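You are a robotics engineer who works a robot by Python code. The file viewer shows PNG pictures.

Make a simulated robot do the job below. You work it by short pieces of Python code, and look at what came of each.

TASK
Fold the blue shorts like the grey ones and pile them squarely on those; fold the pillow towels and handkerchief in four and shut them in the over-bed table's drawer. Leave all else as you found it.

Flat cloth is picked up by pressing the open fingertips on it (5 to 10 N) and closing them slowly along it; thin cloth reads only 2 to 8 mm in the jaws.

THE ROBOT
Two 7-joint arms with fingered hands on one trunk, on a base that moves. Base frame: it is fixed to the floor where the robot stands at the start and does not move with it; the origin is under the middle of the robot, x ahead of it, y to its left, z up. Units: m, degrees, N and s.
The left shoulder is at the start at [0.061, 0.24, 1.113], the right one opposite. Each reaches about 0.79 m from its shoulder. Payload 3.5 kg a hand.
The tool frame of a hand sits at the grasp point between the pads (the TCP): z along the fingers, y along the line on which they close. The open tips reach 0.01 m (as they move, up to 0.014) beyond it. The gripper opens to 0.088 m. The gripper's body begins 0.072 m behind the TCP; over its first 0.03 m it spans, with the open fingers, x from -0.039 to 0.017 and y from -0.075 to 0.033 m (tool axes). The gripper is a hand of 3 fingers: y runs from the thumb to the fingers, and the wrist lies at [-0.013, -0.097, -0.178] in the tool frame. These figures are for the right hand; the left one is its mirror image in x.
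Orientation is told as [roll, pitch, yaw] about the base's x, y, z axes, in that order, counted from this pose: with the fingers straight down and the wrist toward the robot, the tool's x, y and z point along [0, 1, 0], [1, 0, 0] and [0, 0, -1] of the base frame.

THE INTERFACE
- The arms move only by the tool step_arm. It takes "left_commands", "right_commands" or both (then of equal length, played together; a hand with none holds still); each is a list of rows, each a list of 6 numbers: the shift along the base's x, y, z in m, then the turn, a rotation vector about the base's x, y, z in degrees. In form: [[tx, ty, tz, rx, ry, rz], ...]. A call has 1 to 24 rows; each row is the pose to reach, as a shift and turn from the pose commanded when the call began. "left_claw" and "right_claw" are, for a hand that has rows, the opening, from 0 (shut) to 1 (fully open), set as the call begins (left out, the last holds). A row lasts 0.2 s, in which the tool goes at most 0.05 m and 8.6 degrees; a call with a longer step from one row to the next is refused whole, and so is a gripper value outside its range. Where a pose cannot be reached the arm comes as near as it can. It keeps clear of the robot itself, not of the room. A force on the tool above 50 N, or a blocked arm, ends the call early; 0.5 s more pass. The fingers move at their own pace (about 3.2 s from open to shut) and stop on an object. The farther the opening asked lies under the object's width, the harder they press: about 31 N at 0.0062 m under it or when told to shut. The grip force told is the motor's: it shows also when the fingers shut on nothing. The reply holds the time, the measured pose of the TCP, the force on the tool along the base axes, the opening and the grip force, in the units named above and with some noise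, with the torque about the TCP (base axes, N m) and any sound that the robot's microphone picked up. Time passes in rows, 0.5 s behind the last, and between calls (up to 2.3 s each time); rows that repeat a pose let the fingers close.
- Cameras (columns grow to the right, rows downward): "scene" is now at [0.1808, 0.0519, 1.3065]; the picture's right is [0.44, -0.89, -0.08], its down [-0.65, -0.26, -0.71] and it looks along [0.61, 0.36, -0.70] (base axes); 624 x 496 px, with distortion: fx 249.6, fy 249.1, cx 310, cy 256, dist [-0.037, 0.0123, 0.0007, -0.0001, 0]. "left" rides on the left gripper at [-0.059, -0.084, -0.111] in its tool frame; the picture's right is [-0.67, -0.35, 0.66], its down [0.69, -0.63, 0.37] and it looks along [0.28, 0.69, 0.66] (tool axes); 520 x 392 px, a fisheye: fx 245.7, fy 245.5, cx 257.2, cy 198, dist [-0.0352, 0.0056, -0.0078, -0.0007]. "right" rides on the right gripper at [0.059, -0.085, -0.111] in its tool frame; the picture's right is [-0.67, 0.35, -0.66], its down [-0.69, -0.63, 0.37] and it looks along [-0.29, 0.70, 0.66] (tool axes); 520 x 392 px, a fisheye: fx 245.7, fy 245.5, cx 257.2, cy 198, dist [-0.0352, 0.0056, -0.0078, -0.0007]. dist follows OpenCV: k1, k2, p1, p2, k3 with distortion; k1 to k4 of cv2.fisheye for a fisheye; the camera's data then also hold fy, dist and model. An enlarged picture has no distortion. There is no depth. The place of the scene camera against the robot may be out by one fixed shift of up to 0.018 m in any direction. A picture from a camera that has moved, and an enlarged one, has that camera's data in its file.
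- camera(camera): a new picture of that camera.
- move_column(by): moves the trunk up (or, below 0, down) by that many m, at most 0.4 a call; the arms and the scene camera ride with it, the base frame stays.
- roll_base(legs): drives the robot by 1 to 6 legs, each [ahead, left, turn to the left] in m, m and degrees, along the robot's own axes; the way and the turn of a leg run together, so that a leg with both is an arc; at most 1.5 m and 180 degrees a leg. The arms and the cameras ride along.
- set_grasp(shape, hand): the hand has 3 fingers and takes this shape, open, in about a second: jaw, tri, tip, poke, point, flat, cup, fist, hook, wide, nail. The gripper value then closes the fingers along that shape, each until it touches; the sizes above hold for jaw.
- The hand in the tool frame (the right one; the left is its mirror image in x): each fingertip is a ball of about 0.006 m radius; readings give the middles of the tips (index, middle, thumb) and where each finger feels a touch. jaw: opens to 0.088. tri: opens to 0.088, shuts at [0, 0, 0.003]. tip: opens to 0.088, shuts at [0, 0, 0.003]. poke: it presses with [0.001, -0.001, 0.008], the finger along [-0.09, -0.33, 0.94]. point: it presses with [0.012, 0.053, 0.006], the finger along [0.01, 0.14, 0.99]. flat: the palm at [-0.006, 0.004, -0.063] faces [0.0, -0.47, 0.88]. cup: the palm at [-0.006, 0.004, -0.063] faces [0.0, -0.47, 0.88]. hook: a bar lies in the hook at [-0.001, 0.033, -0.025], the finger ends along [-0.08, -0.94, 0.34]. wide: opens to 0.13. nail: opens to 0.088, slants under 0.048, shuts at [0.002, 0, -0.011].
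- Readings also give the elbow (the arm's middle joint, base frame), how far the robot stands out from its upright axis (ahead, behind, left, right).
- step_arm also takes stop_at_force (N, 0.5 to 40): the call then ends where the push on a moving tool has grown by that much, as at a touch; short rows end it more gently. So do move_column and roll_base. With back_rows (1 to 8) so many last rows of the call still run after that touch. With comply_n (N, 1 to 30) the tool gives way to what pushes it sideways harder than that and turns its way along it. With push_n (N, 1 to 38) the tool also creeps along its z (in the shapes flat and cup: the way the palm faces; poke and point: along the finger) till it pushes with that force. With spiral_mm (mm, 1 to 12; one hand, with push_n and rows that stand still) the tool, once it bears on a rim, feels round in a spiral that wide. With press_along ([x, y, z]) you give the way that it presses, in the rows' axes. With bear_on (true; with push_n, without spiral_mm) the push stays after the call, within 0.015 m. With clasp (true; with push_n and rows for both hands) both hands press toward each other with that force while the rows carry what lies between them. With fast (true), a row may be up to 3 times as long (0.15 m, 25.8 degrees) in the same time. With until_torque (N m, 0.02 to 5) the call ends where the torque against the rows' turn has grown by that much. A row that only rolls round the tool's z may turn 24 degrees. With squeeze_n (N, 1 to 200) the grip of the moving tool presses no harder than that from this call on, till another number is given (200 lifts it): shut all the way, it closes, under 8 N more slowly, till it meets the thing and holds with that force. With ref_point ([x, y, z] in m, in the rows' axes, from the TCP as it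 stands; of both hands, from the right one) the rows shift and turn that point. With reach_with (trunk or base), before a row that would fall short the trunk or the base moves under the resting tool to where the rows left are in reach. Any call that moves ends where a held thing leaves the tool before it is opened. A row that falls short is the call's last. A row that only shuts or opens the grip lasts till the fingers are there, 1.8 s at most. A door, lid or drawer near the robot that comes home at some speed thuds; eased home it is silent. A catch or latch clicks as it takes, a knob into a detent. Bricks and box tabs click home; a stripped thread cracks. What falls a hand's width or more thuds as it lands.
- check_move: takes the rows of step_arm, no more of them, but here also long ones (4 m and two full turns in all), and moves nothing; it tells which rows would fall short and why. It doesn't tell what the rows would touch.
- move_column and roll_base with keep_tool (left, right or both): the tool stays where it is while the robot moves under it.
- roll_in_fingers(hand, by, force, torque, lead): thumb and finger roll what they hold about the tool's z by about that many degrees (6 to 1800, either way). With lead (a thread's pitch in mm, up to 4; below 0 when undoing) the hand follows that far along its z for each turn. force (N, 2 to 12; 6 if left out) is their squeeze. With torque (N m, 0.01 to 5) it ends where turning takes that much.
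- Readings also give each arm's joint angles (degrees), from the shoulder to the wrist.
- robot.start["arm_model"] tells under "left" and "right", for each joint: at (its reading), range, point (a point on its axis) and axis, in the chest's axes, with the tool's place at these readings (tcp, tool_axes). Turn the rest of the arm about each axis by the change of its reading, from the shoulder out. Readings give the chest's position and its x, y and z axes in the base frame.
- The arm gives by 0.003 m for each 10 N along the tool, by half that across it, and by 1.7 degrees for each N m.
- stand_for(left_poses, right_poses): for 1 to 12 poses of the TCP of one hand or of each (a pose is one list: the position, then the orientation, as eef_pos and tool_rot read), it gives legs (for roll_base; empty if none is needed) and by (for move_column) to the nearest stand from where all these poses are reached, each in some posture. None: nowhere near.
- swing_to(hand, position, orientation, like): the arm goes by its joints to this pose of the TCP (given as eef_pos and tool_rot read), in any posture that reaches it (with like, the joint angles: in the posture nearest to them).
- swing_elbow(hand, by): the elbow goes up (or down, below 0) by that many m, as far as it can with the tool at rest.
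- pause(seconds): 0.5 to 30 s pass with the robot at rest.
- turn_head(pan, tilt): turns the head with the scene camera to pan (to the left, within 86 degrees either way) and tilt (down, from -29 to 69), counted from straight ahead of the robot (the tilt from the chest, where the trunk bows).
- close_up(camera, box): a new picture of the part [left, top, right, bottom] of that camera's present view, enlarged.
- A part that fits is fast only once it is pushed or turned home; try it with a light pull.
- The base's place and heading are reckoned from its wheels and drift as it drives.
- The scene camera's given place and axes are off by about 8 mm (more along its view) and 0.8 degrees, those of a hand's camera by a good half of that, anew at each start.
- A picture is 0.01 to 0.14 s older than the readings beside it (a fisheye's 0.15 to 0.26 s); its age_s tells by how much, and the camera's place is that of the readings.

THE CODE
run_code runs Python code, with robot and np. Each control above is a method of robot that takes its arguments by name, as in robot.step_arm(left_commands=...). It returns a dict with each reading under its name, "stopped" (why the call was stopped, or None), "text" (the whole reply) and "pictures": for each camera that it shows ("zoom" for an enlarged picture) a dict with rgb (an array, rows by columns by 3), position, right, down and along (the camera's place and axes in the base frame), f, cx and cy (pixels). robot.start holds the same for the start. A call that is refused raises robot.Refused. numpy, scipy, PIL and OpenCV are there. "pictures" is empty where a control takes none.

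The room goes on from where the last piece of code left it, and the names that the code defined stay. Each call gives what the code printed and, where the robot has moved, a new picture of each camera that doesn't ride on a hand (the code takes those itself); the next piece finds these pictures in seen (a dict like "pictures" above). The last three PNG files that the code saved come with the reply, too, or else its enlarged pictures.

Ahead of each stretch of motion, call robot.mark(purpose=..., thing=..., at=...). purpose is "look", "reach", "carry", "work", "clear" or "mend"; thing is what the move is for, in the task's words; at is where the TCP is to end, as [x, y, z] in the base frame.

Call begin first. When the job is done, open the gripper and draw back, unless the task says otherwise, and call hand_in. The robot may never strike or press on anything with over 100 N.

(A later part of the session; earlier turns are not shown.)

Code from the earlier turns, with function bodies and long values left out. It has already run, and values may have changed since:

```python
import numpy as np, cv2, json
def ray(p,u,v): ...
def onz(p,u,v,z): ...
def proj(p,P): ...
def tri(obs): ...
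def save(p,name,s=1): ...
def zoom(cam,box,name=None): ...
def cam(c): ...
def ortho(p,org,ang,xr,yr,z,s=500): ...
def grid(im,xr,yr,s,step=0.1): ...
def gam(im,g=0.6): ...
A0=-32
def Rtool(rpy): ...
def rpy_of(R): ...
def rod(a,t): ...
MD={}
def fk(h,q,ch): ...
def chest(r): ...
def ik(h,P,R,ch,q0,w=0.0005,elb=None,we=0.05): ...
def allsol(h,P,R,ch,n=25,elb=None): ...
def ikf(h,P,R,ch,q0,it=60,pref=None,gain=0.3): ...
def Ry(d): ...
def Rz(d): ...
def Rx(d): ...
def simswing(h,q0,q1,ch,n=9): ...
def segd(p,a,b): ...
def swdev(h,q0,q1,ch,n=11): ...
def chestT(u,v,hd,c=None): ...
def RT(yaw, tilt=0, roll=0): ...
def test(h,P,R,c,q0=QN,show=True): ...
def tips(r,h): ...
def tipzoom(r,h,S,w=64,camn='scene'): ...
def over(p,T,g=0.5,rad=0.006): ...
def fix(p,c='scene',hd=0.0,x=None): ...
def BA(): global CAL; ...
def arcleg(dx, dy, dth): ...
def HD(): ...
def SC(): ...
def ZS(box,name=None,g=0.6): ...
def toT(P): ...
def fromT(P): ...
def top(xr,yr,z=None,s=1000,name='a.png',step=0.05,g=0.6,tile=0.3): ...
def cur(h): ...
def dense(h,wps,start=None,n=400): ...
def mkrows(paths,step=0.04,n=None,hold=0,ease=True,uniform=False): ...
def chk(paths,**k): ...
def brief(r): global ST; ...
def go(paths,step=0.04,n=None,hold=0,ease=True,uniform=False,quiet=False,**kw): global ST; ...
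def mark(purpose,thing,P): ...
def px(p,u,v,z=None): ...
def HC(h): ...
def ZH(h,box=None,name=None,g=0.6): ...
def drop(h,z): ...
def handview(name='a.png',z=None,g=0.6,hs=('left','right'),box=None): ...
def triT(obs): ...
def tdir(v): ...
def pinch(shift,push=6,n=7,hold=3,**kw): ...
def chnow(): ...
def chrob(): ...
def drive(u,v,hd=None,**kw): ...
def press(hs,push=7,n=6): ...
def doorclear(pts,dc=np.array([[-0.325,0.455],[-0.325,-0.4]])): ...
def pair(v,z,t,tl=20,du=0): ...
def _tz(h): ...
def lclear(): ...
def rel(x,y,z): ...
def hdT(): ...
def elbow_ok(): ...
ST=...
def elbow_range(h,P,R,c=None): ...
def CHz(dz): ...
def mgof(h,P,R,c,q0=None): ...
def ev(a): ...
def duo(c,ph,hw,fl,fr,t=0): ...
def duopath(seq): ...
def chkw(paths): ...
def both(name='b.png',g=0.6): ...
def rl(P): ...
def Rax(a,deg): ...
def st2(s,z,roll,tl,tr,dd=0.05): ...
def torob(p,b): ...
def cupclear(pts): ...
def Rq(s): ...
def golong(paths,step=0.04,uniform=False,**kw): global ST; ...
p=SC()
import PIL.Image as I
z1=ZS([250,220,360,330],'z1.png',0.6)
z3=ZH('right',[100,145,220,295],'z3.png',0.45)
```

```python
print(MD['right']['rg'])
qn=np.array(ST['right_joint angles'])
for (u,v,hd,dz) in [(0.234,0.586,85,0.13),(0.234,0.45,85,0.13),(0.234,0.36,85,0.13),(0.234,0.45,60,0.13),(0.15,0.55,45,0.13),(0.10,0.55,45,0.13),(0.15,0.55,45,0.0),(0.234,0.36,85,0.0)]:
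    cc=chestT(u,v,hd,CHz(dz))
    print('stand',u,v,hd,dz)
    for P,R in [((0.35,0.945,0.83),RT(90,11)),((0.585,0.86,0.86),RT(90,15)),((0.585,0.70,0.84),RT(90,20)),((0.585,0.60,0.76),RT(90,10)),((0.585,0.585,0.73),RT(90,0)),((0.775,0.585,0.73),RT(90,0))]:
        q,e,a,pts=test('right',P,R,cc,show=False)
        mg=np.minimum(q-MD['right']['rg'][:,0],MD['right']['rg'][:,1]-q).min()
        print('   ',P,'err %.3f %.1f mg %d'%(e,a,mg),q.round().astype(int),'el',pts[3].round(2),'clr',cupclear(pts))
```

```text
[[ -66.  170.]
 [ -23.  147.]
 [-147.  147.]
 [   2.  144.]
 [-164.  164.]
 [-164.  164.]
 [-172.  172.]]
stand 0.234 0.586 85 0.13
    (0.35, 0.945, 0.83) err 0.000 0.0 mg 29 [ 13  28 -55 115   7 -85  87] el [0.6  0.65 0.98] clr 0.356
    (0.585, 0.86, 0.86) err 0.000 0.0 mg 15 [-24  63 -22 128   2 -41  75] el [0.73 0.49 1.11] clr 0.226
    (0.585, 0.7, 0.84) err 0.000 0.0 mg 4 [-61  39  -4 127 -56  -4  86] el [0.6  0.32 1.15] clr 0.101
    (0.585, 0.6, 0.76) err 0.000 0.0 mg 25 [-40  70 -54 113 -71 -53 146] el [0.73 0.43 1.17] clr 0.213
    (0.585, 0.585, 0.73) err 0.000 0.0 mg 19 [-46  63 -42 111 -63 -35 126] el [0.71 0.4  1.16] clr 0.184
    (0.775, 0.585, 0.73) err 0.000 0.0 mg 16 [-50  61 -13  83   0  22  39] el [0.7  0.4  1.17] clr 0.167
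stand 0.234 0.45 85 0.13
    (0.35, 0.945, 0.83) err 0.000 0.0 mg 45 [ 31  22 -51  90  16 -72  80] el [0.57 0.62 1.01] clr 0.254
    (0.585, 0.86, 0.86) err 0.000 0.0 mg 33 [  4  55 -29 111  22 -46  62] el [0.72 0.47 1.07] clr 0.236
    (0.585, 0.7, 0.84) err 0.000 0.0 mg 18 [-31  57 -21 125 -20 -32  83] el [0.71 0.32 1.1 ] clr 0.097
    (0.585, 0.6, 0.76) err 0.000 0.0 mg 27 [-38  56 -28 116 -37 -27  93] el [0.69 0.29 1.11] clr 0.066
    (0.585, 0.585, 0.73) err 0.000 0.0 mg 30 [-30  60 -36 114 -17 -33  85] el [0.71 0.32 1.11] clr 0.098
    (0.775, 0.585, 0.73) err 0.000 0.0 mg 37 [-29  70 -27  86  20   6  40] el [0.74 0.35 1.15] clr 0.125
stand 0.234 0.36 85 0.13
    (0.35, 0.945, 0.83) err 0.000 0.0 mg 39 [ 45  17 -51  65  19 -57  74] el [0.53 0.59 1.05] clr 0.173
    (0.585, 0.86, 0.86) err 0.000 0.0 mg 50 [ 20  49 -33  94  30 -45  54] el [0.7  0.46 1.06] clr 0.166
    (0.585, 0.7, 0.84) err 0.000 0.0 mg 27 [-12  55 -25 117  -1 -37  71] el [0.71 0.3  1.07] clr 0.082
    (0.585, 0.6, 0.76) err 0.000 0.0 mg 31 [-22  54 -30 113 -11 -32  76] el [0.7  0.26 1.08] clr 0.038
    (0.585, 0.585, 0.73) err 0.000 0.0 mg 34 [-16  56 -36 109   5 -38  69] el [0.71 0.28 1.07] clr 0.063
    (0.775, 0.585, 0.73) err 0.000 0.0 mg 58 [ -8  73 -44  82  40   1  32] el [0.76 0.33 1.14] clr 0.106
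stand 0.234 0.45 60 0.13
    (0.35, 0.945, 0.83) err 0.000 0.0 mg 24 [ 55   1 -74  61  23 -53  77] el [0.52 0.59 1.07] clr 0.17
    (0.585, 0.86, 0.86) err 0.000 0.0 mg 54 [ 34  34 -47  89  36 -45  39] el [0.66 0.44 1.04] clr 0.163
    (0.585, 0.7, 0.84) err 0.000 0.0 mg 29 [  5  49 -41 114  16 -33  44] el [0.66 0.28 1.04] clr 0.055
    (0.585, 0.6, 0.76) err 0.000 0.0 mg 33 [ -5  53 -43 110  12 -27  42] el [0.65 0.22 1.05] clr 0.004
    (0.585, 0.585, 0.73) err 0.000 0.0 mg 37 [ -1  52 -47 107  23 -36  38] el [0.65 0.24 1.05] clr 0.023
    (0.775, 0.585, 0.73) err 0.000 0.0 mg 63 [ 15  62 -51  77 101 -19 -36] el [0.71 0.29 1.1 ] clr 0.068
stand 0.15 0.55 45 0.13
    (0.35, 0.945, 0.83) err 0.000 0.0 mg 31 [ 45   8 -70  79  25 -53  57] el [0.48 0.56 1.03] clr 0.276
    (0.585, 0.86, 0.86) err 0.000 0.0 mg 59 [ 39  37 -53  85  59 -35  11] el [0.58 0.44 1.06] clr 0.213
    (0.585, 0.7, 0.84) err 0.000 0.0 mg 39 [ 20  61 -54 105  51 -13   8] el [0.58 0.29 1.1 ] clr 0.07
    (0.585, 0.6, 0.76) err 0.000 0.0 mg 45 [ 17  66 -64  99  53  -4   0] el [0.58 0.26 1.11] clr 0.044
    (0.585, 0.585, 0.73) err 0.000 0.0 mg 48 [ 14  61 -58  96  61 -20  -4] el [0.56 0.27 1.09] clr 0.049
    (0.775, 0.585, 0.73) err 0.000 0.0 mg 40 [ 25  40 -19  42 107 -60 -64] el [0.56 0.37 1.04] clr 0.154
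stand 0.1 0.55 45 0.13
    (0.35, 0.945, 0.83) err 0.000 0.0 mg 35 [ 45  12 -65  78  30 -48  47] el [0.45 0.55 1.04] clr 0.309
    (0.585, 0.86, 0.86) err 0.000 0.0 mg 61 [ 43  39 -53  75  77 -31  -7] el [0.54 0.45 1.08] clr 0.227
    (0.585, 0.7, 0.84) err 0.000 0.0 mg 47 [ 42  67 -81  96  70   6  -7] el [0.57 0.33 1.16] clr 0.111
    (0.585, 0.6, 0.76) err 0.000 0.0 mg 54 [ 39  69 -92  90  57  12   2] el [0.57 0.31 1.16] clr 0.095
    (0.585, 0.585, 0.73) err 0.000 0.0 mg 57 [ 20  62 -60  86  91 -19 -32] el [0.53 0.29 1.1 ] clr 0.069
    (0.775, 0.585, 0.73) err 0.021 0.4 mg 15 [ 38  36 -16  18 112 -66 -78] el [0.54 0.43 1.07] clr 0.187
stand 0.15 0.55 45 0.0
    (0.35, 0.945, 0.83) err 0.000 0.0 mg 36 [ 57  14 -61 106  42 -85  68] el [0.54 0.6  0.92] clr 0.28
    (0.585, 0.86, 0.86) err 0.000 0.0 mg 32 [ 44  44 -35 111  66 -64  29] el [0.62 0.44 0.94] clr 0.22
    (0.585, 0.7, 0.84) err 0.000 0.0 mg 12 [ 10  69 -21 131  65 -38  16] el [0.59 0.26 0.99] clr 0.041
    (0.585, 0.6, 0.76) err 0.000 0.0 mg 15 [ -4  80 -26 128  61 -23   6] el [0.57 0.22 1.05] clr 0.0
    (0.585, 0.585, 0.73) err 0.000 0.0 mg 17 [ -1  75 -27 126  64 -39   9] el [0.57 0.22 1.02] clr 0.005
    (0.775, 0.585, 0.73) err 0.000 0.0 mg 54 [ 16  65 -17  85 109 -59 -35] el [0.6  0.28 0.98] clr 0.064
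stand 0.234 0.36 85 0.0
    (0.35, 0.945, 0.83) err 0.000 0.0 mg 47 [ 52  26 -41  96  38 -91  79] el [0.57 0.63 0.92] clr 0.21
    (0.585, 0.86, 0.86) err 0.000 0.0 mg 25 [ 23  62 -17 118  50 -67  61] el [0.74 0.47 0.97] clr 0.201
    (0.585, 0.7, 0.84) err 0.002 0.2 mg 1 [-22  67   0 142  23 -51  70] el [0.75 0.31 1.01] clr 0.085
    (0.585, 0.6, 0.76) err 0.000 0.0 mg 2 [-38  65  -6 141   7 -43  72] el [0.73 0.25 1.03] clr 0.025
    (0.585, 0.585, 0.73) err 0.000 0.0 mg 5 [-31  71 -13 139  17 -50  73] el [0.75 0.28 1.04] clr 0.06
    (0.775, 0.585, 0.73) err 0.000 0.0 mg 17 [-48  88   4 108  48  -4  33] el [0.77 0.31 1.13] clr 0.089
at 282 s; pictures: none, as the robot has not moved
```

```python
from scipy.interpolate import CubicSpline
from scipy.optimize import minimize_scalar
def slide(wps,th0=90,L=0.235,wl=0.085,wr=0.08,lift=0.08,N=120,edge=0.80):
    wps=np.array(wps,float); s=np.r_[0,np.cumsum(np.linalg.norm(np.diff(wps,axis=0),axis=1))]
    cs=CubicSpline(s,wps,bc_type='natural'); ss=np.linspace(0,s[-1],N); P=cs(ss); th=np.radians(th0); out=[]
    a,b=np.meshgrid(np.linspace(lift,L,10),np.linspace(-wr,wl,7)); a=a.ravel(); b=b.ravel()
    for i in range(1,N):
        def pts(p,t): return p+np.outer(a,[np.cos(t),np.sin(t)])+np.outer(b,[-np.sin(t),np.cos(t)])
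        X=pts(P[i-1],th); m=X[:,1]>edge
        if m.sum()>0:
            r=minimize_scalar(lambda d:np.linalg.norm((pts(P[i],th+d)-X)[m],axis=1).sum(),bounds=(-0.2,0.2),method='bounded'); th+=r.x
        out.append((*P[i],np.degrees(th),*(P[i]+L*np.array([np.cos(th),np.sin(th)])),m.sum()))
    return np.array(out)
for wps in ([(0.35,0.955),(0.50,0.915),(0.63,0.84),(0.665,0.72),(0.60,0.595)],[(0.35,0.955),(0.50,0.93),(0.64,0.87),(0.67,0.74),(0.60,0.595)],[(0.35,0.955),(0.52,0.945),(0.64,0.88),(0.645,0.74),(0.60,0.595)]):
    o=slide(wps); print(o[::12].round(3)); print(o[-1].round(3)); print()
```

```text
[[  0.355   0.954  91.353   0.349   1.189  70.   ]
 [  0.41    0.94  107.275   0.34    1.165  70.   ]
 [  0.466   0.925 121.306   0.344   1.126  70.   ]
 [  0.522   0.908 132.104   0.364   1.082  70.   ]
 [  0.576   0.884 138.577   0.4     1.039  70.   ]
 [  0.622   0.849 139.432   0.443   1.002  70.   ]
 [  0.653   0.8   134.287   0.489   0.968  70.   ]
 [  0.666   0.742 125.477   0.53    0.934  64.   ]
 [  0.657   0.686 114.879   0.558   0.9    49.   ]
 [  0.629   0.636 103.31    0.575   0.864  32.   ]]
[ 0.6    0.595 94.326  0.582  0.829 17.   ]

[[  0.355   0.954  91.413   0.349   1.189  70.   ]
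 [  0.413   0.945 108.143   0.34    1.168  70.   ]
 [  0.473   0.935 123.624   0.343   1.131  70.   ]
 [  0.535   0.923 136.16    0.366   1.085  70.   ]
 [  0.595   0.903 143.339   0.406   1.043  70.   ]
 [  0.642   0.868 142.802   0.454   1.01   70.   ]
 [  0.667   0.814 134.486   0.502   0.981  70.   ]
 [  0.671   0.75  122.641   0.544   0.948  67.   ]
 [  0.656   0.691 110.612   0.574   0.911  53.   ]
 [  0.628   0.638  99.183   0.591   0.87   34.   ]]
[ 0.6    0.595 90.86   0.596  0.83  17.   ]

[[  0.355   0.955  91.416   0.349   1.19   70.   ]
 [  0.414   0.956 108.384   0.34    1.179  70.   ]
 [  0.474   0.952 124.537   0.341   1.146  70.   ]
 [  0.537   0.941 137.047   0.365   1.101  70.   ]
 [  0.597   0.918 143.364   0.408   1.059  70.   ]
 [  0.64    0.88  141.474   0.456   1.026  70.   ]
 [  0.655   0.824 131.305   0.5     1.001  70.   ]
 [  0.649   0.76  117.772   0.54    0.968  69.   ]
 [  0.634   0.698 106.279   0.569   0.924  58.   ]
 [  0.616   0.641  97.873   0.584   0.874  36.   ]]
[ 0.6    0.595 92.588  0.589  0.83  17.   ]
at 282 s; pictures: none, as the robot has not moved
```

```python
print(triT([(z1,470,378),(z3,357,456)]))
for uv in [(135,165),(190,215),(245,262),(290,325),(325,413)]: print(uv,px(z3,*uv,0.83).round(3),px(z3,*uv,0.84).round(3))
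for uv in [(255,428),(290,418),(330,398),(400,384),(470,378)]: print(uv,px(z1,*uv,0.83).round(3),px(z1,*uv,0.84).round(3))
DR=[((0.36,0.962,0.86),RT(92,18)),((0.43,0.958,0.868),RT(110,22)),((0.53,0.943,0.87),RT(130,22)),((0.615,0.905,0.87),RT(136,22)),((0.652,0.83,0.868),RT(126,22)),((0.647,0.75,0.86),RT(112,20)),((0.628,0.675,0.835),RT(100,14)),((0.607,0.615,0.785),RT(92,6)),((0.598,0.595,0.735),RT(90,-4))]
chkw({'right':DR})
q=np.array(ST['right_joint angles'])
for P,R in DR:
    q,e,a,pts=test('right',P,R,chnow(),q); print('      clr',cupclear(pts))
```

```text
(array([0.405 , 0.9098, 0.8787]), array([0.0003, 0.0003]))
(135, 165) [0.3   0.937 0.83 ] [0.303 0.931 0.84 ]
(190, 215) [0.321 0.941 0.83 ] [0.324 0.935 0.84 ]
(245, 262) [0.343 0.946 0.83 ] [0.344 0.94  0.84 ]
(290, 325) [0.368 0.945 0.83 ] [0.368 0.939 0.84 ]
(325, 413) [0.398 0.936 0.83 ] [0.396 0.931 0.84 ]
(255, 428) [0.292 0.935 0.83 ] [0.291 0.931 0.84 ]
(290, 418) [0.312 0.935 0.83 ] [0.311 0.931 0.84 ]
(330, 398) [0.337 0.94  0.83 ] [0.336 0.936 0.84 ]
(400, 384) [0.378 0.937 0.83 ] [0.376 0.933 0.84 ]
(470, 378) [0.418 0.929 0.83 ] [0.416 0.925 0.84 ]
every row is in reach
  right [0.36  0.962 0.86 ] err 0.000 0.0 mg 26 [ 15  32 -56 118   3 -81  88] el [0.62 0.66 0.99]
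      clr 0.335
  right [0.43  0.958 0.868] err 0.000 0.0 mg 22 [ 16  56 -56 121  -1 -46  80] el [0.72 0.65 1.07]
      clr 0.238
  right [0.53  0.943 0.87 ] err 0.000 0.0 mg 33 [ 17  75 -56 110 -13   2  70] el [0.77 0.63 1.16]
      clr 0.189
  right [0.615 0.905 0.87 ] err 0.000 0.0 mg 43 [  4  81 -43 100 -19  29  58] el [0.77 0.59 1.18]
      clr 0.18
  right [0.652 0.83  0.868] err 0.000 0.0 mg 38 [-25  83 -23 106  -1  27  39] el [0.77 0.52 1.21]
      clr 0.184
  right [0.647 0.75  0.86 ] err 0.000 0.0 mg 14 [-52  71  -5 116  13  16  25] el [0.74 0.42 1.21]
      clr 0.204
  right [0.628 0.675 0.835] err 0.000 0.0 mg 3 [-63  55  -2 122  15   5  19] el [0.67 0.35 1.2 ]
      clr 0.13
  right [0.607 0.615 0.785] err 0.000 0.0 mg 1 [-64  43  -6 118  12  -2  17] el [0.62 0.32 1.17]
      clr 0.098
  right [0.598 0.595 0.735] err 0.000 0.0 mg 8 [-58  43 -13 113   4 -13  32] el [0.62 0.33 1.14]
      clr 0.113
at 282 s; pictures: scene
```

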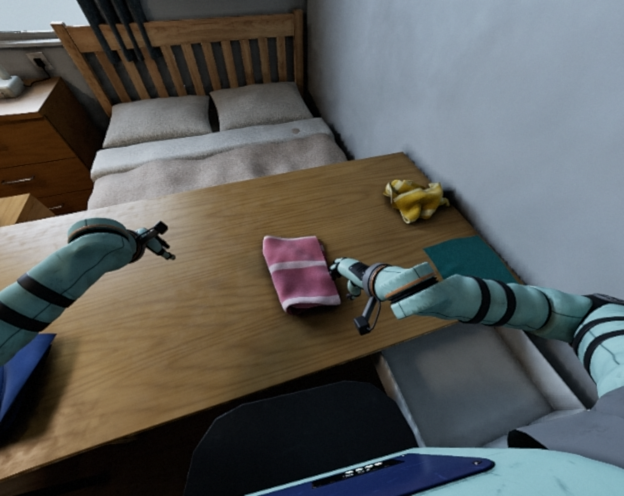

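```python
def epi(pa,ua,va,pb,zs=(0.82,0.84,0.86,0.88,0.90)):
    return [px(pa,ua,va,z) for z in zs]
z1=ZS([255,225,355,325],'z1.png',0.5)
z2=ZH('right',[100,110,280,300],'z2.png',0.45)
z4=ZH('left',[440,160,520,300],'z4.png',0.6)
```

```text
at 282 s; pictures: z1.png, z2.png, z4.png
```

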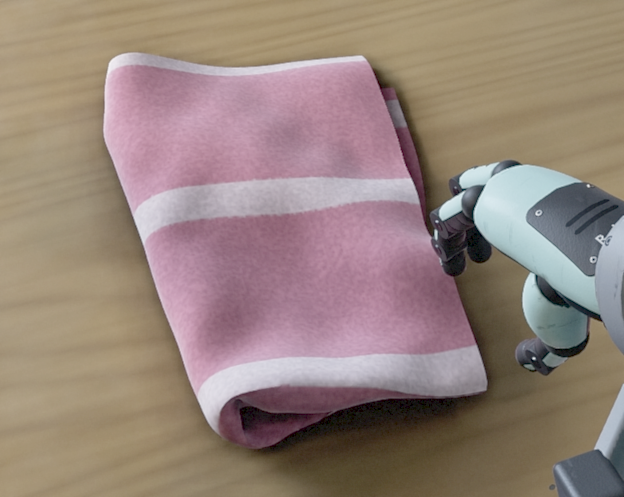

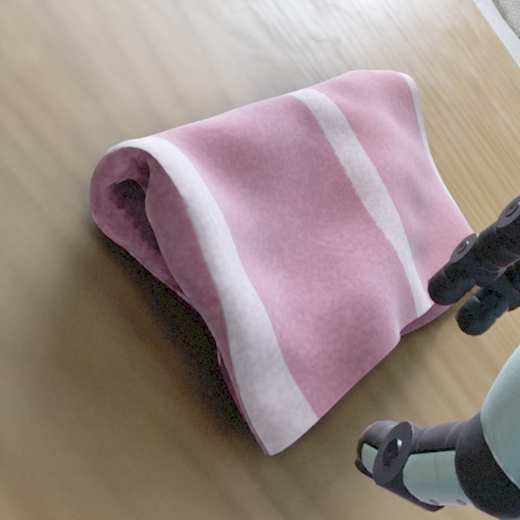

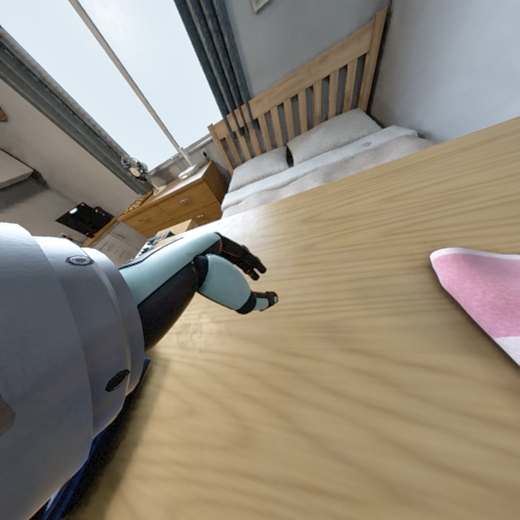

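```python
for nm,a,b in [('near right corner',(486,391),(272,455)),('stripe1 inner right',(476,346),(318,418)),('mid stripe near right',(420,204),(417,316)),('mid stripe far right',(411,179),(432,305)),('far left',(108,62),(412,80)),('loop bottom',(258,447),(100,232)),('loop inner top',(240,405),(145,190)),('junction',(330,413),(192,305))]:
    P,r=triT([(z1,*a),(z2,*b)]); print(nm,P.round(3),r.round(4))
print(triT([(z1,110,60),(z4,433,254)]))
# plane sweep pictures: the right camera and the scene camera side by side, as seen from above at two heights
ims=[]
for z in (0.84,0.865):
    ims.append(np.hstack([gam(ortho(p,(0,0),A0,(0.24,0.46),(0.88,1.22),z,1400),0.6) for p in (z1,z2)]))
I.fromarray(np.hstack(ims)).save('o.png')
```

```text
near right corner [0.406 0.911 0.876] [0.0001 0.0001]
stripe1 inner right [0.411 0.939 0.867] [0.001 0.001]
mid stripe near right [0.417 1.04  0.847] [0.0016 0.0016]
mid stripe far right [0.419 1.06  0.843] [0.001 0.001]
far left [0.274 1.2   0.842] [0.0059 0.0059]
loop bottom [0.297 0.941 0.817] [0.002 0.002]
loop inner top [0.293 0.957 0.836] [0.0017 0.0017]
junction [0.341 0.951 0.816] [0.0051 0.0051]
(array([0.2702, 1.1868, 0.8518]), array([0.0015, 0.0015]))
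at 282 s; pictures: o.png
```

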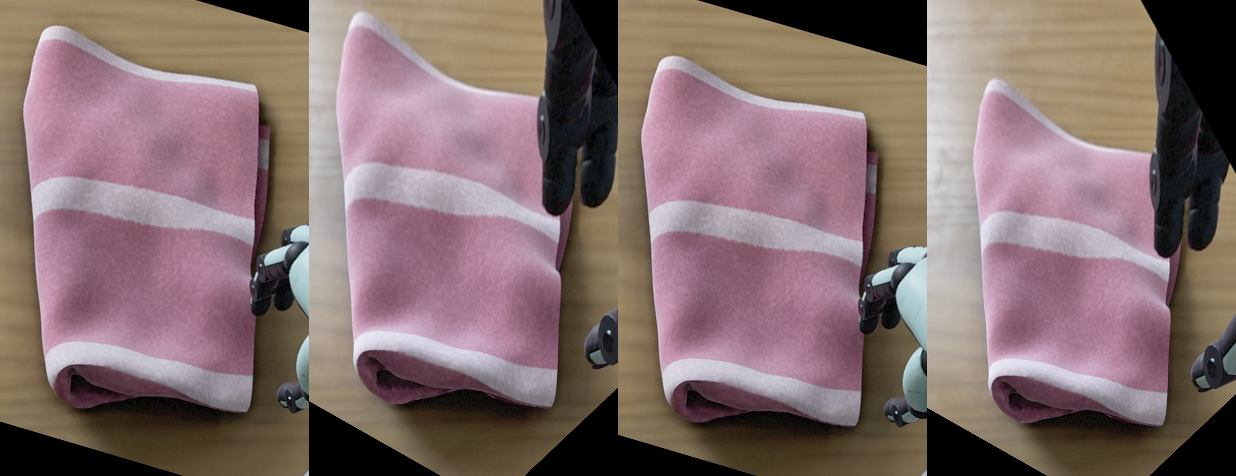

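```python
mark('reach','pink pillow towel',(0.352,0.943,0.84))
r=go({'right':[((0.375,0.925,0.925),RT(97,10)),((0.352,0.938,0.895),RT(91,10))]},step=0.015,right_claw=0.76)
print([toT(t).round(4).tolist() for t in tips(ST,'right')])
handview('a.png',hs=('right',))
ZS([255,225,365,335],'z1.png',0.5);
```

```text
t 283.8 stopped: None baseT [0.234 0.586] 84.9 chest z 1.2522
  L [0.0359 1.1317 0.9427] y [-0.44  0.9  -0.07] z [ 0.34  0.09 -0.94] F [-1.   0.6 -0.5] w 0.0275 g 0.0 q [ 34  51 -37 104  55 -84 110] el [-0.19  0.81  1.1 ]
  R [0.3513 0.9371 0.8952] y [-0.02  0.98  0.17] z [ 0.    0.17 -0.98] F [1.2 0.  0.9] w 0.0695 g 0.0 q [  21   33  -57  127   22 -102   95] el [0.62 0.69 1.  ]
   ! right joints allow a turn about the tool's z of: [60.0, -90.0]
[[0.3455, 0.9772, 0.898], [0.3598, 0.9763, 0.8981], [0.3528, 0.8979, 0.8852]]
at 284 s; pictures: scene, a.png, z1.png
```

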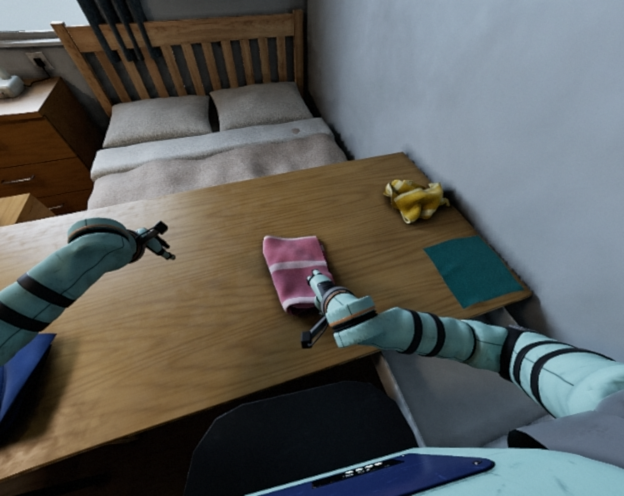

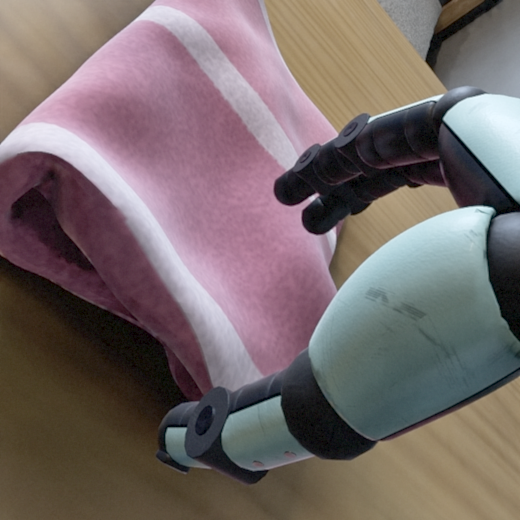

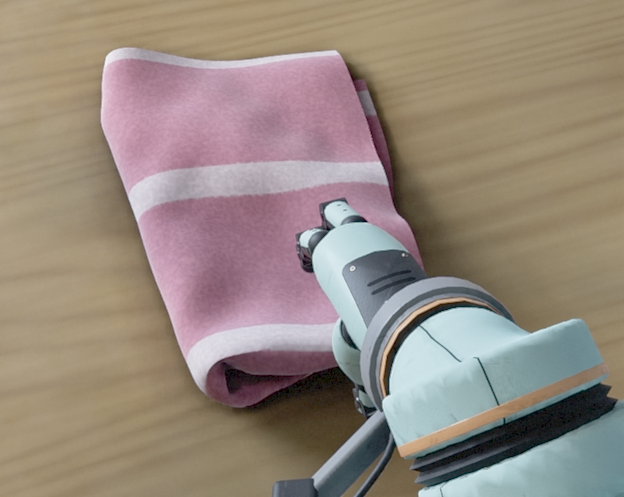

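```python
r=go({'right':[((0.352,0.946,0.842),RT(91,10))]},step=0.015,quiet=True)
press(['right'],7,5)
pinch({'right':(0,0.02,0)},push=5,n=8,hold=4,squeeze_n=20)
print([toT(t).round(4).tolist() for t in tips(ST,'right')])
handview('a.png',hs=('right',))
ZS([255,225,365,335],'z1.png',0.5);
```

```text
t 286.5 stopped: None baseT [0.234 0.586] 84.9 chest z 1.2523
  L [0.0358 1.1314 0.9428] y [-0.44  0.9  -0.07] z [ 0.34  0.09 -0.94] F [-0.1  1.  -0.9] w 0.0275 g 0.2 q [ 34  51 -37 104  55 -84 110] el [-0.19  0.81  1.1 ]
  R [0.353  0.9463 0.8369] y [-0.01  0.98  0.18] z [ 0.    0.18 -0.98] F [-0.2 -2.3  3.3] w 0.0693 g 0.1 q [ 21  33 -62 117  14 -89  97] el [0.62 0.69 1.01]
   ! left_mean force: [0.38, 0.84, -0.85]
   ! right_mean force: [-0.24, -1.48, 1.54]
   ! right_touch: [-, -, [0.0029, -0.046, 0.0093]]
   ! right joints allow a turn about the tool's z of: [60.0, -230.0]
right [[0.3474, 0.9865, 0.8398], [0.3608, 0.9866, 0.8402], [0.3541, 0.9072, 0.8269]]
t 289.5 stopped: None baseT [0.234 0.586] 84.9 chest z 1.2523
  L [0.0356 1.1314 0.9427] y [-0.44  0.9  -0.07] z [ 0.34  0.09 -0.94] F [-0.1  1.  -0.8] w 0.0275 g 0.0 q [ 34  51 -37 104  55 -84 110] el [-0.19  0.81  1.1 ]
  R [0.3528 0.9665 0.839 ] y [-0.01  0.98  0.18] z [ 0.    0.18 -0.98] F [-0.3 -0.7  7. ] w 0.013 g 17.5 q [ 24  33 -61 114  15 -88  96] el [0.62 0.7  1.01]
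   ! left_mean force: [0.38, 0.83, -0.84]
   ! right_mean force: [-0.07, 0.36, 7.35]
   ! right joints allow a turn about the tool's z of: [60.0, -240.0]
[[0.3483, 0.9819, 0.8381], [0.3617, 0.9821, 0.8371], [0.3545, 0.9519, 0.8337]]
at 290 s; pictures: scene, a.png, z1.png
```

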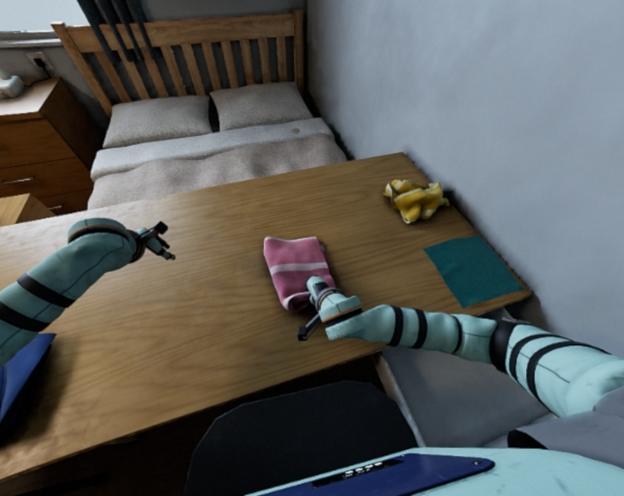

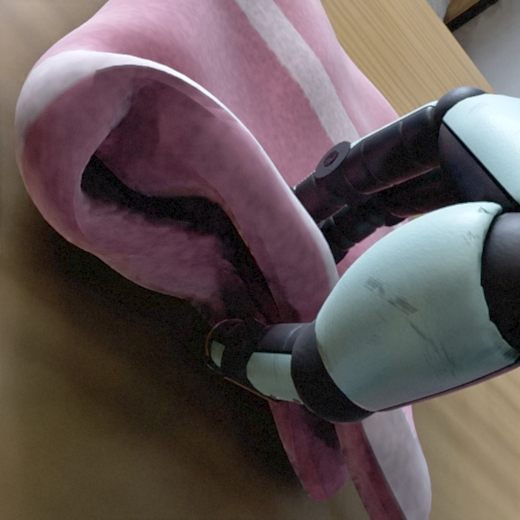

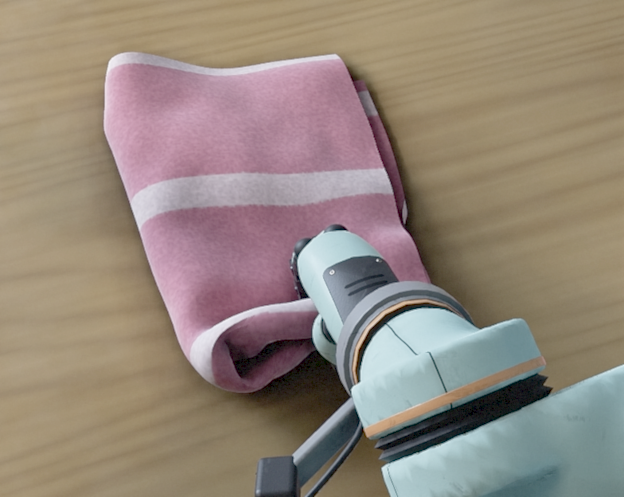

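```python
o=slide([(0.353,0.97),(0.52,0.955),(0.625,0.89),(0.638,0.76),(0.60,0.61)],L=0.205,lift=0.06); print(o[::15].round(3)); print(o[-1].round(3))
DR1=[((0.362,0.968,0.862),RT(93,18)),((0.43,0.965,0.87),RT(108,22)),((0.525,0.953,0.87),RT(126,24)),((0.605,0.915,0.87),RT(132,24)),((0.64,0.84,0.866),RT(122,22)),((0.638,0.765,0.856),RT(108,20))]
if chkw({'right':DR1}):
    mark('carry','pink pillow towel',(0.60,0.61,0.735))
    r=go({'right':DR1},step=0.025)
    top((0.3,0.95),(0.5,1.25),0.83,1100,'top.png')
    both('b.png')
```

```text
[[  0.358   0.97   91.568   0.352   1.175  70.   ]
 [  0.43    0.969 114.642   0.344   1.155  70.   ]
 [  0.502   0.959 134.042   0.36    1.107  70.   ]
 [  0.574   0.934 143.674   0.409   1.055  70.   ]
 [  0.627   0.886 140.678   0.469   1.016  70.   ]
 [  0.643   0.817 126.17    0.522   0.982  70.   ]
 [  0.635   0.74  110.044   0.564   0.933  65.   ]
 [  0.618   0.669  98.841   0.586   0.872  37.   ]]
[ 0.6    0.61  92.104  0.592  0.815 13.   ]
every row is in reach
t 294.6 stopped: None baseT [0.234 0.586] 84.9 chest z 1.252
  L [0.0366 1.1309 0.943 ] y [-0.44  0.9  -0.07] z [ 0.33  0.09 -0.94] F [-1.5  0.6 -0.2] w 0.0275 g 0.0 q [ 34  51 -37 104  55 -84 110] el [-0.19  0.81  1.1 ]
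  R [0.6382 0.7641 0.8543] y [-0.29  0.89  0.34] z [-0.11  0.32 -0.94] F [ 0.7 -1.2 -0.6] w 0.0092 g 19.8 q [-50  62  -2 118 -28  10  66] el [0.71 0.4  1.17]
   ! right joints allow a turn about the tool's z of: [130.0, -200.0]
at 295 s; pictures: scene, top.png, b.png
```

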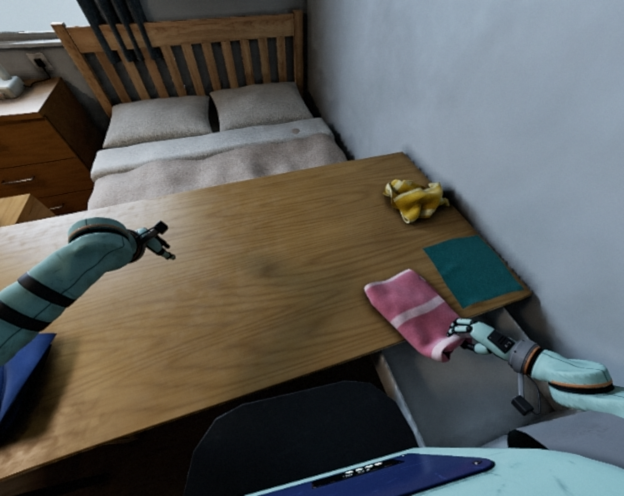

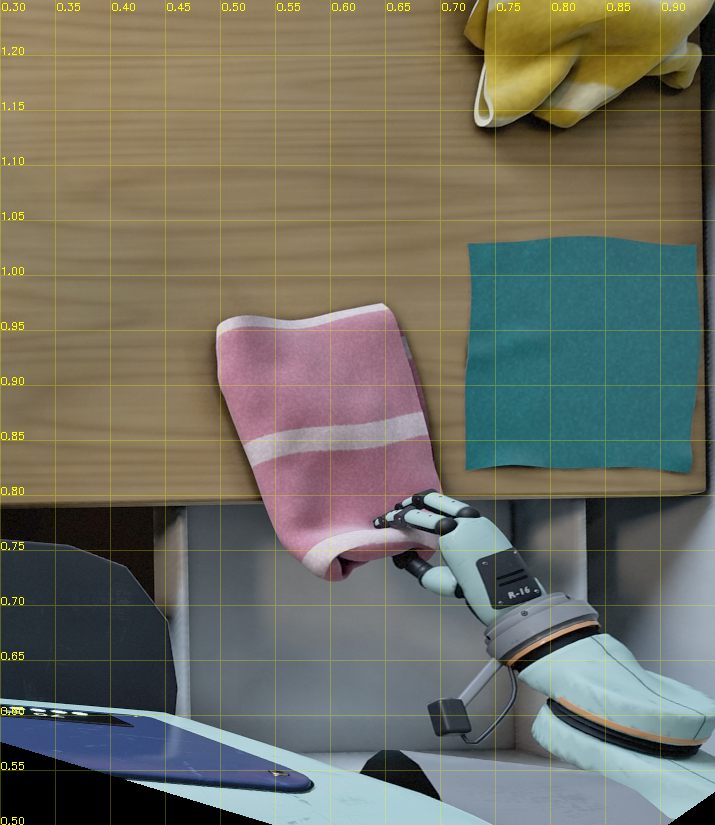

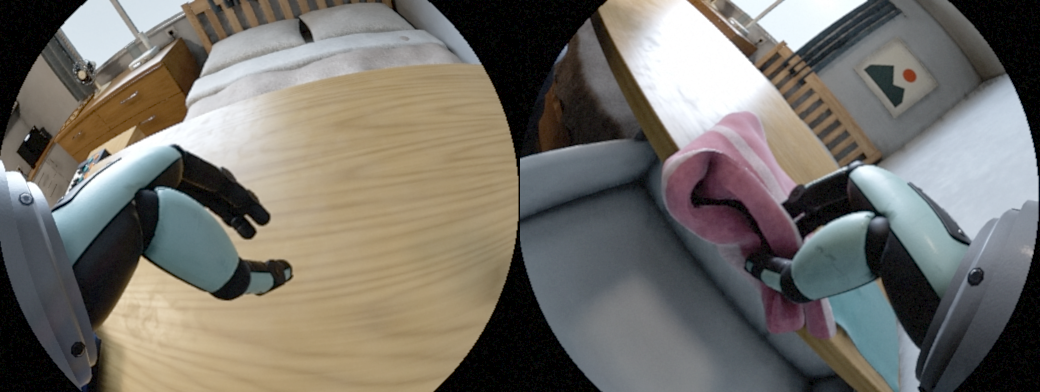

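```python
print([toT(t).round(4).tolist() for t in tips(ST,'right')])
ZH('right',[130,130,340,345],'z2.png',0.45);
DR2=[((0.63,0.70,0.838),RT(100,15)),((0.616,0.645,0.80),RT(94,8)),((0.606,0.612,0.762),RT(90,0)),((0.603,0.606,0.735),RT(90,-3))]
chkw({'right':DR2})
q=np.array(ST['right_joint angles'])
for P,R in DR2:
    q,e,a,pts=test('right',P,R,chnow(),q); print('      clr',cupclear(pts),elbow_range('right',P,R))
```

```text
[[0.6258, 0.7735, 0.8546], [0.642, 0.7784, 0.8545], [0.6372, 0.7549, 0.8493]]
every row is in reach
  right [0.63  0.7   0.838] err 0.000 0.0 mg 6 [-59  55  -1 122 -28   2  65] el [0.68 0.36 1.18]
      clr 0.136 (np.float64(0.336), array([0.38, 0.34, 0.97]), array([0.78, 0.82, 1.25]))
  right [0.616 0.645 0.8  ] err 0.000 0.0 mg 4 [-62  50  -6 120 -31  -4  67] el [0.65 0.34 1.18]
      clr 0.115 (np.float64(0.345), array([0.35, 0.32, 0.98]), array([0.77, 0.79, 1.22]))
  right [0.606 0.612 0.762] err 0.000 0.0 mg 10 [-56  59 -22 117 -46 -20  97] el [0.69 0.37 1.18]
      clr 0.148 (np.float64(0.359), array([0.34, 0.32, 0.98]), array([0.77, 0.78, 1.2 ]))
  right [0.603 0.606 0.735] err 0.000 0.0 mg 29 [-37  71 -50 114 -48 -38 123] el [0.74 0.45 1.17]
      clr 0.217 (np.float64(0.377), array([0.34, 0.33, 0.98]), array([0.76, 0.78, 1.17]))
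at 295 s; pictures: scene, z2.png
```

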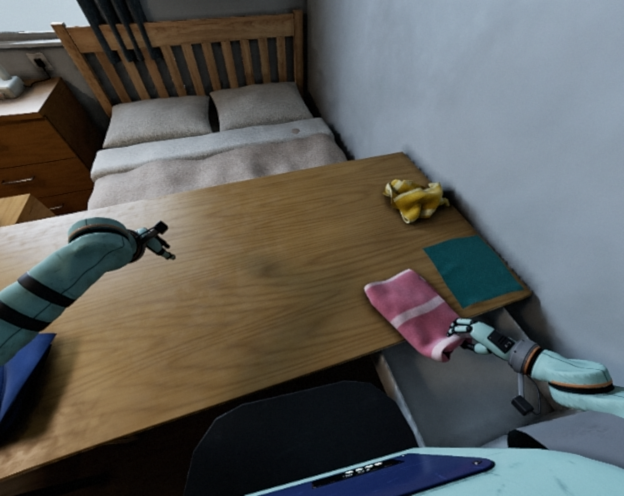

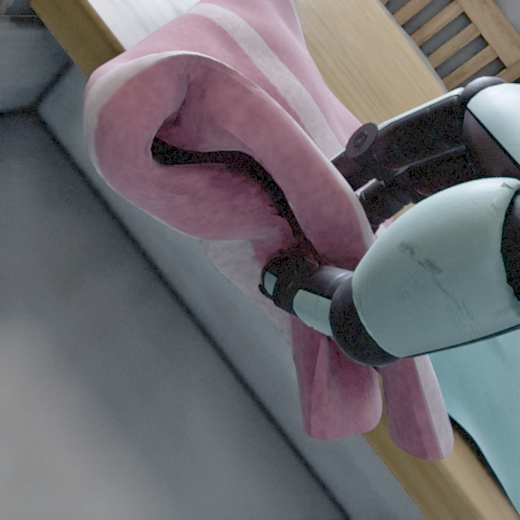

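```python
DR2=[((0.63,0.70,0.838),RT(100,15)),((0.616,0.645,0.80),RT(94,8)),((0.606,0.611,0.762),RT(90,0)),((0.603,0.603,0.738),RT(90,-3))]
r=go({'right':DR2},step=0.016)
top((0.4,0.95),(0.48,0.95),0.72,1400,'top.png')
both('b.png')
```

```text
t 299.0 stopped: None baseT [0.234 0.586] 84.9 chest z 1.2522
  L [0.0366 1.1309 0.943 ] y [-0.44  0.9  -0.07] z [ 0.33  0.09 -0.94] F [-1.  -0.8  0. ] w 0.0275 g 0.1 q [ 34  51 -37 104  55 -84 110] el [-0.19  0.82  1.1 ]
  R [0.6026 0.6036 0.7383] y [-0.    1.   -0.06] z [ 0.   -0.06 -1.  ] F [ 0.2 -1.5  0.3] w 0.006 g 20.5 q [-56  50 -18 114 -23 -15  66] el [0.66 0.35 1.16]
   ! right joints allow a turn about the tool's z of: [80.0, -240.0]
at 299 s; pictures: scene, top.png, b.png
```

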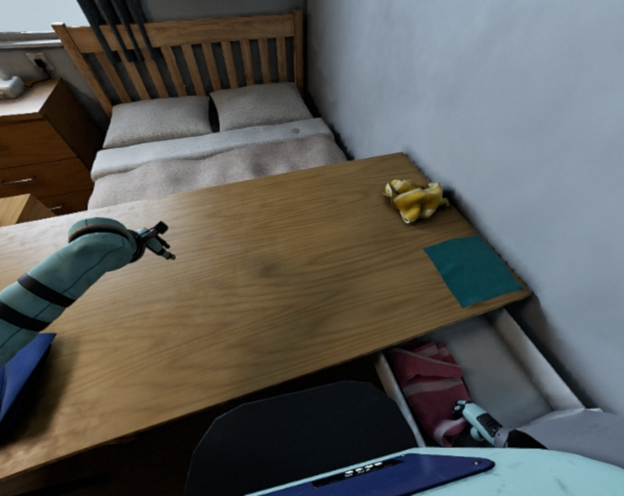

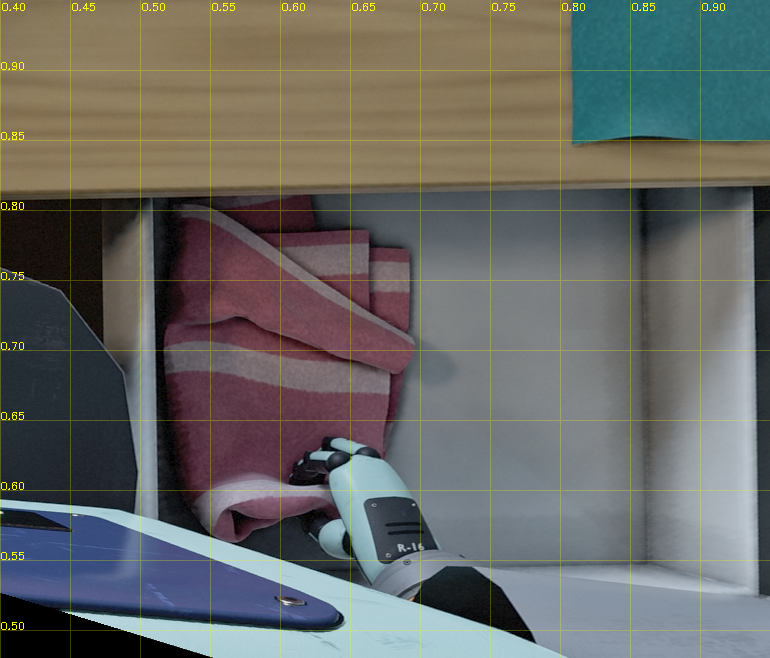

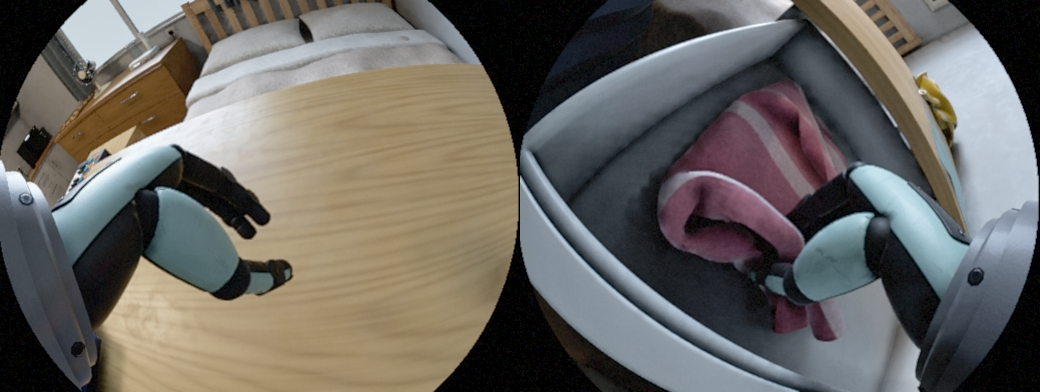

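```python
z1=ZS([375,325,490,455],'z1.png',0.45)
z2=ZH('right',[170,60,360,250],'z2.png',0.45)
print([toT(t).round(4).tolist() for t in tips(ST,'right')])
```

```text
[[0.6021, 0.6107, 0.7349], [0.6128, 0.6121, 0.735], [0.6043, 0.5913, 0.7362]]
at 299 s; pictures: z1.png, z2.png
```

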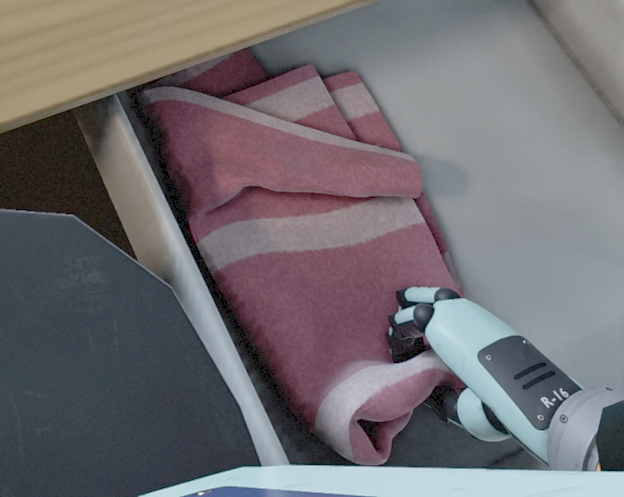

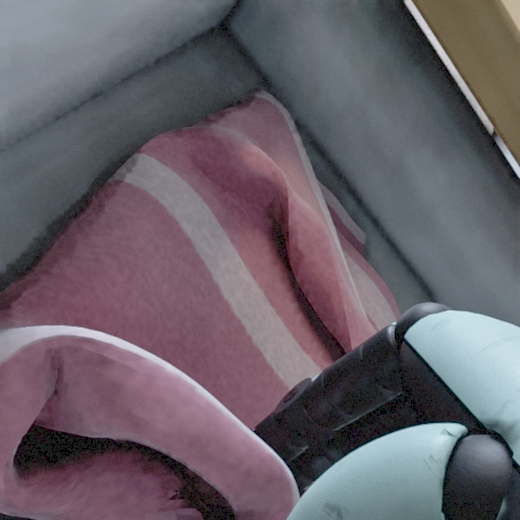

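```python
print(px(z1,416,160,0.735),px(z1,416,160,0.75),px(z1,420,195,0.735))
W=[((0.606,0.598,0.765),RT(90,0)),((0.625,0.63,0.795),RT(90,4)),((0.655,0.685,0.785),RT(88,6))]
if chkw({'right':W}):
    mark('mend','pink pillow towel',(0.66,0.70,0.73))
    P0,R0=cur('right')
    r=go({'right':[(P0+np.array([0,0,0.002]),R0)]},n=4,right_claw=0.55,quiet=True)
    r=go({'right':W},step=0.018)
    z1=ZS([375,325,490,455],'z1.png',0.45)
    handview('a.png',z=0.725,hs=('right',),g=0.45)
```

```text
[0.6874 0.7039 0.735 ] [0.6781 0.7036 0.75  ] [0.6758 0.6838 0.735 ]
every row is in reach
t 303.2 stopped: None baseT [0.234 0.586] 84.9 chest z 1.2522
  L [0.0368 1.1312 0.9429] y [-0.44  0.9  -0.07] z [ 0.33  0.09 -0.94] F [-0.8  0.1 -0.8] w 0.0275 g 0.1 q [ 34  51 -37 104  55 -84 110] el [-0.19  0.82  1.1 ]
  R [0.655  0.6854 0.7849] y [0.03 0.99 0.1 ] z [ 0.    0.1  -0.99] F [-0.2 -0.4  0.1] w 0.0485 g 0.1 q [-53  55  -8 116 -18 -11  69] el [0.68 0.37 1.16]
   ! right joints allow a turn about the tool's z of: [100.0, -220.0]
at 303 s; pictures: scene, z1.png, a.png
```

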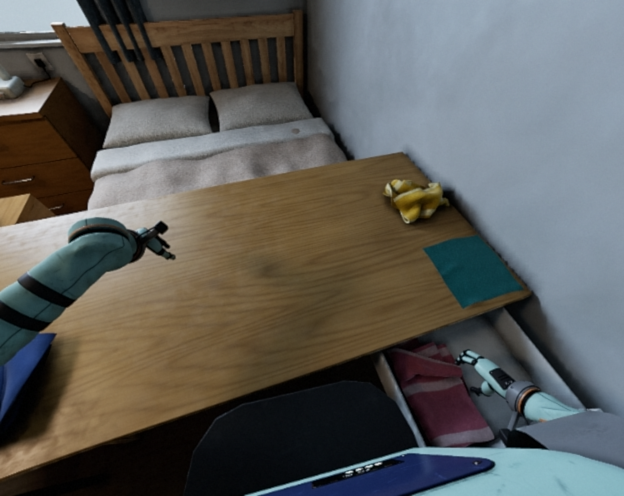

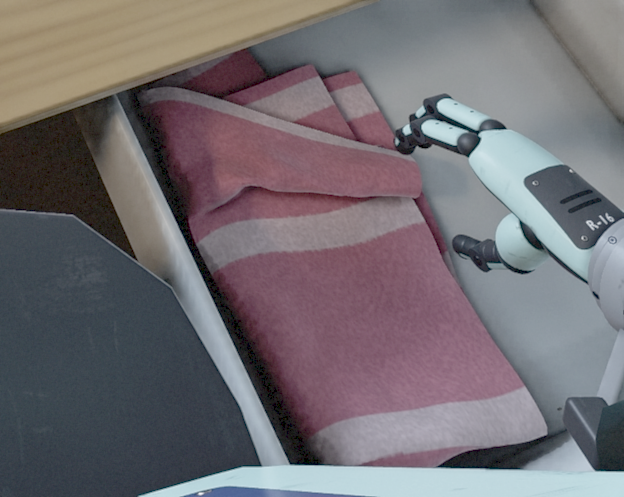

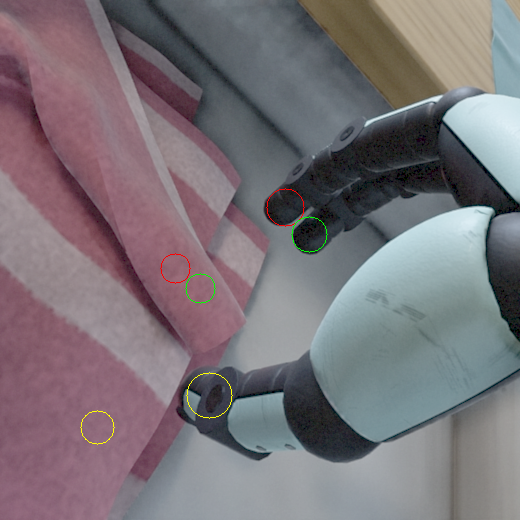

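```python
z2=ZH('right',None,'z2.png',0.45)
for nm,a,b in [('L1 corner',(416,160),(246,322)),('pleat near right',(421,194),(193,356)),('L2 corner',(312,66),(241,181)),('L3 corner',(356,71),(268,250)),('L4 corner',(250,48),(202,92)),('stripe',(415,199),(190,356))]:
    P,r=triT([(z1,*a),(z2,*b)]); print(nm,P.round(3),r.round(4))
```

```text
L1 corner [0.68  0.704 0.744] [0.0015 0.0015]
pleat near right [0.67  0.684 0.741] [0.0034 0.0034]
L2 corner [0.663 0.785 0.718] [0.0001 0.0001]
L3 corner [0.699 0.773 0.707] [0.0009 0.0009]
L4 corner [0.622 0.809 0.722] [0.0008 0.0008]
stripe [0.667 0.683 0.74 ] [0.0012 0.0012]
at 303 s; pictures: z2.png
```

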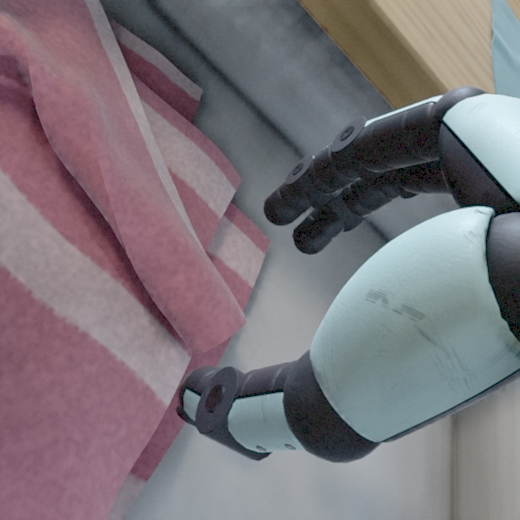

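```python
r=go({'right':[((0.657,0.700,0.757),RT(86,2)),((0.657,0.702,0.737),RT(86,0))]},step=0.012,quiet=True)
r=robot.step_arm(right_commands=[[0]*6]*2,right_claw=0.0,squeeze_n=25); brief(r)
print([toT(t).round(4).tolist() for t in tips(ST,'right')])
z2=ZH('right',None,'z2.png',0.45)
UP=[((0.645,0.73,0.83),RT(88,10)),((0.60,0.82,0.93),RT(92,20)),((0.50,0.97,1.08),RT(98,35)),((0.36,1.07,1.24),RT(104,50)),((0.16,1.10,1.33),RT(112,58))]
chkw({'right':UP+[((0.27,1.07,1.2),RT(106,45)),((0.43,1.03,1.02),RT(98,25)),((0.56,1.0,0.88),RT(92,8))]})
```

```text
t 307.1 stopped: None baseT [0.234 0.586] 84.9 chest z 1.2531
  L [0.0366 1.1312 0.9429] y [-0.44  0.9  -0.07] z [ 0.34  0.09 -0.94] F [-1.   0.2 -0.3] w 0.0275 g 0.0 q [ 34  51 -37 104  55 -84 110] el [-0.19  0.82  1.1 ]
  R [0.6568 0.7022 0.7369] y [0.07 1.   0.01] z [-0.    0.01 -1.  ] F [ 1.3 -0.4  1.4] w 0.0 g 24.7 q [-40  58 -21 108 -13 -19  74] el [0.7  0.42 1.13]
   ! left_mean force: [-0.7, 0.75, -0.33]
   ! right_mean force: [0.72, -1.01, 1.22]
   ! right joints allow a turn about the tool's z of: [110.0, -260.0]
[[0.6527, 0.7051, 0.7329], [0.6676, 0.7035, 0.7318], [0.6557, 0.6896, 0.7331]]
right hand would fall short: row 3, 4, 5, 6, 7 (row 3: joint 4 at its end (1 is at the shoulder); short by 0.173 m and 12.0 degrees; another posture of the arm reaches the last pose; with reach_with the robot looks for a place from which the rows are in reach)
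at 307 s; pictures: scene, z2.png
```

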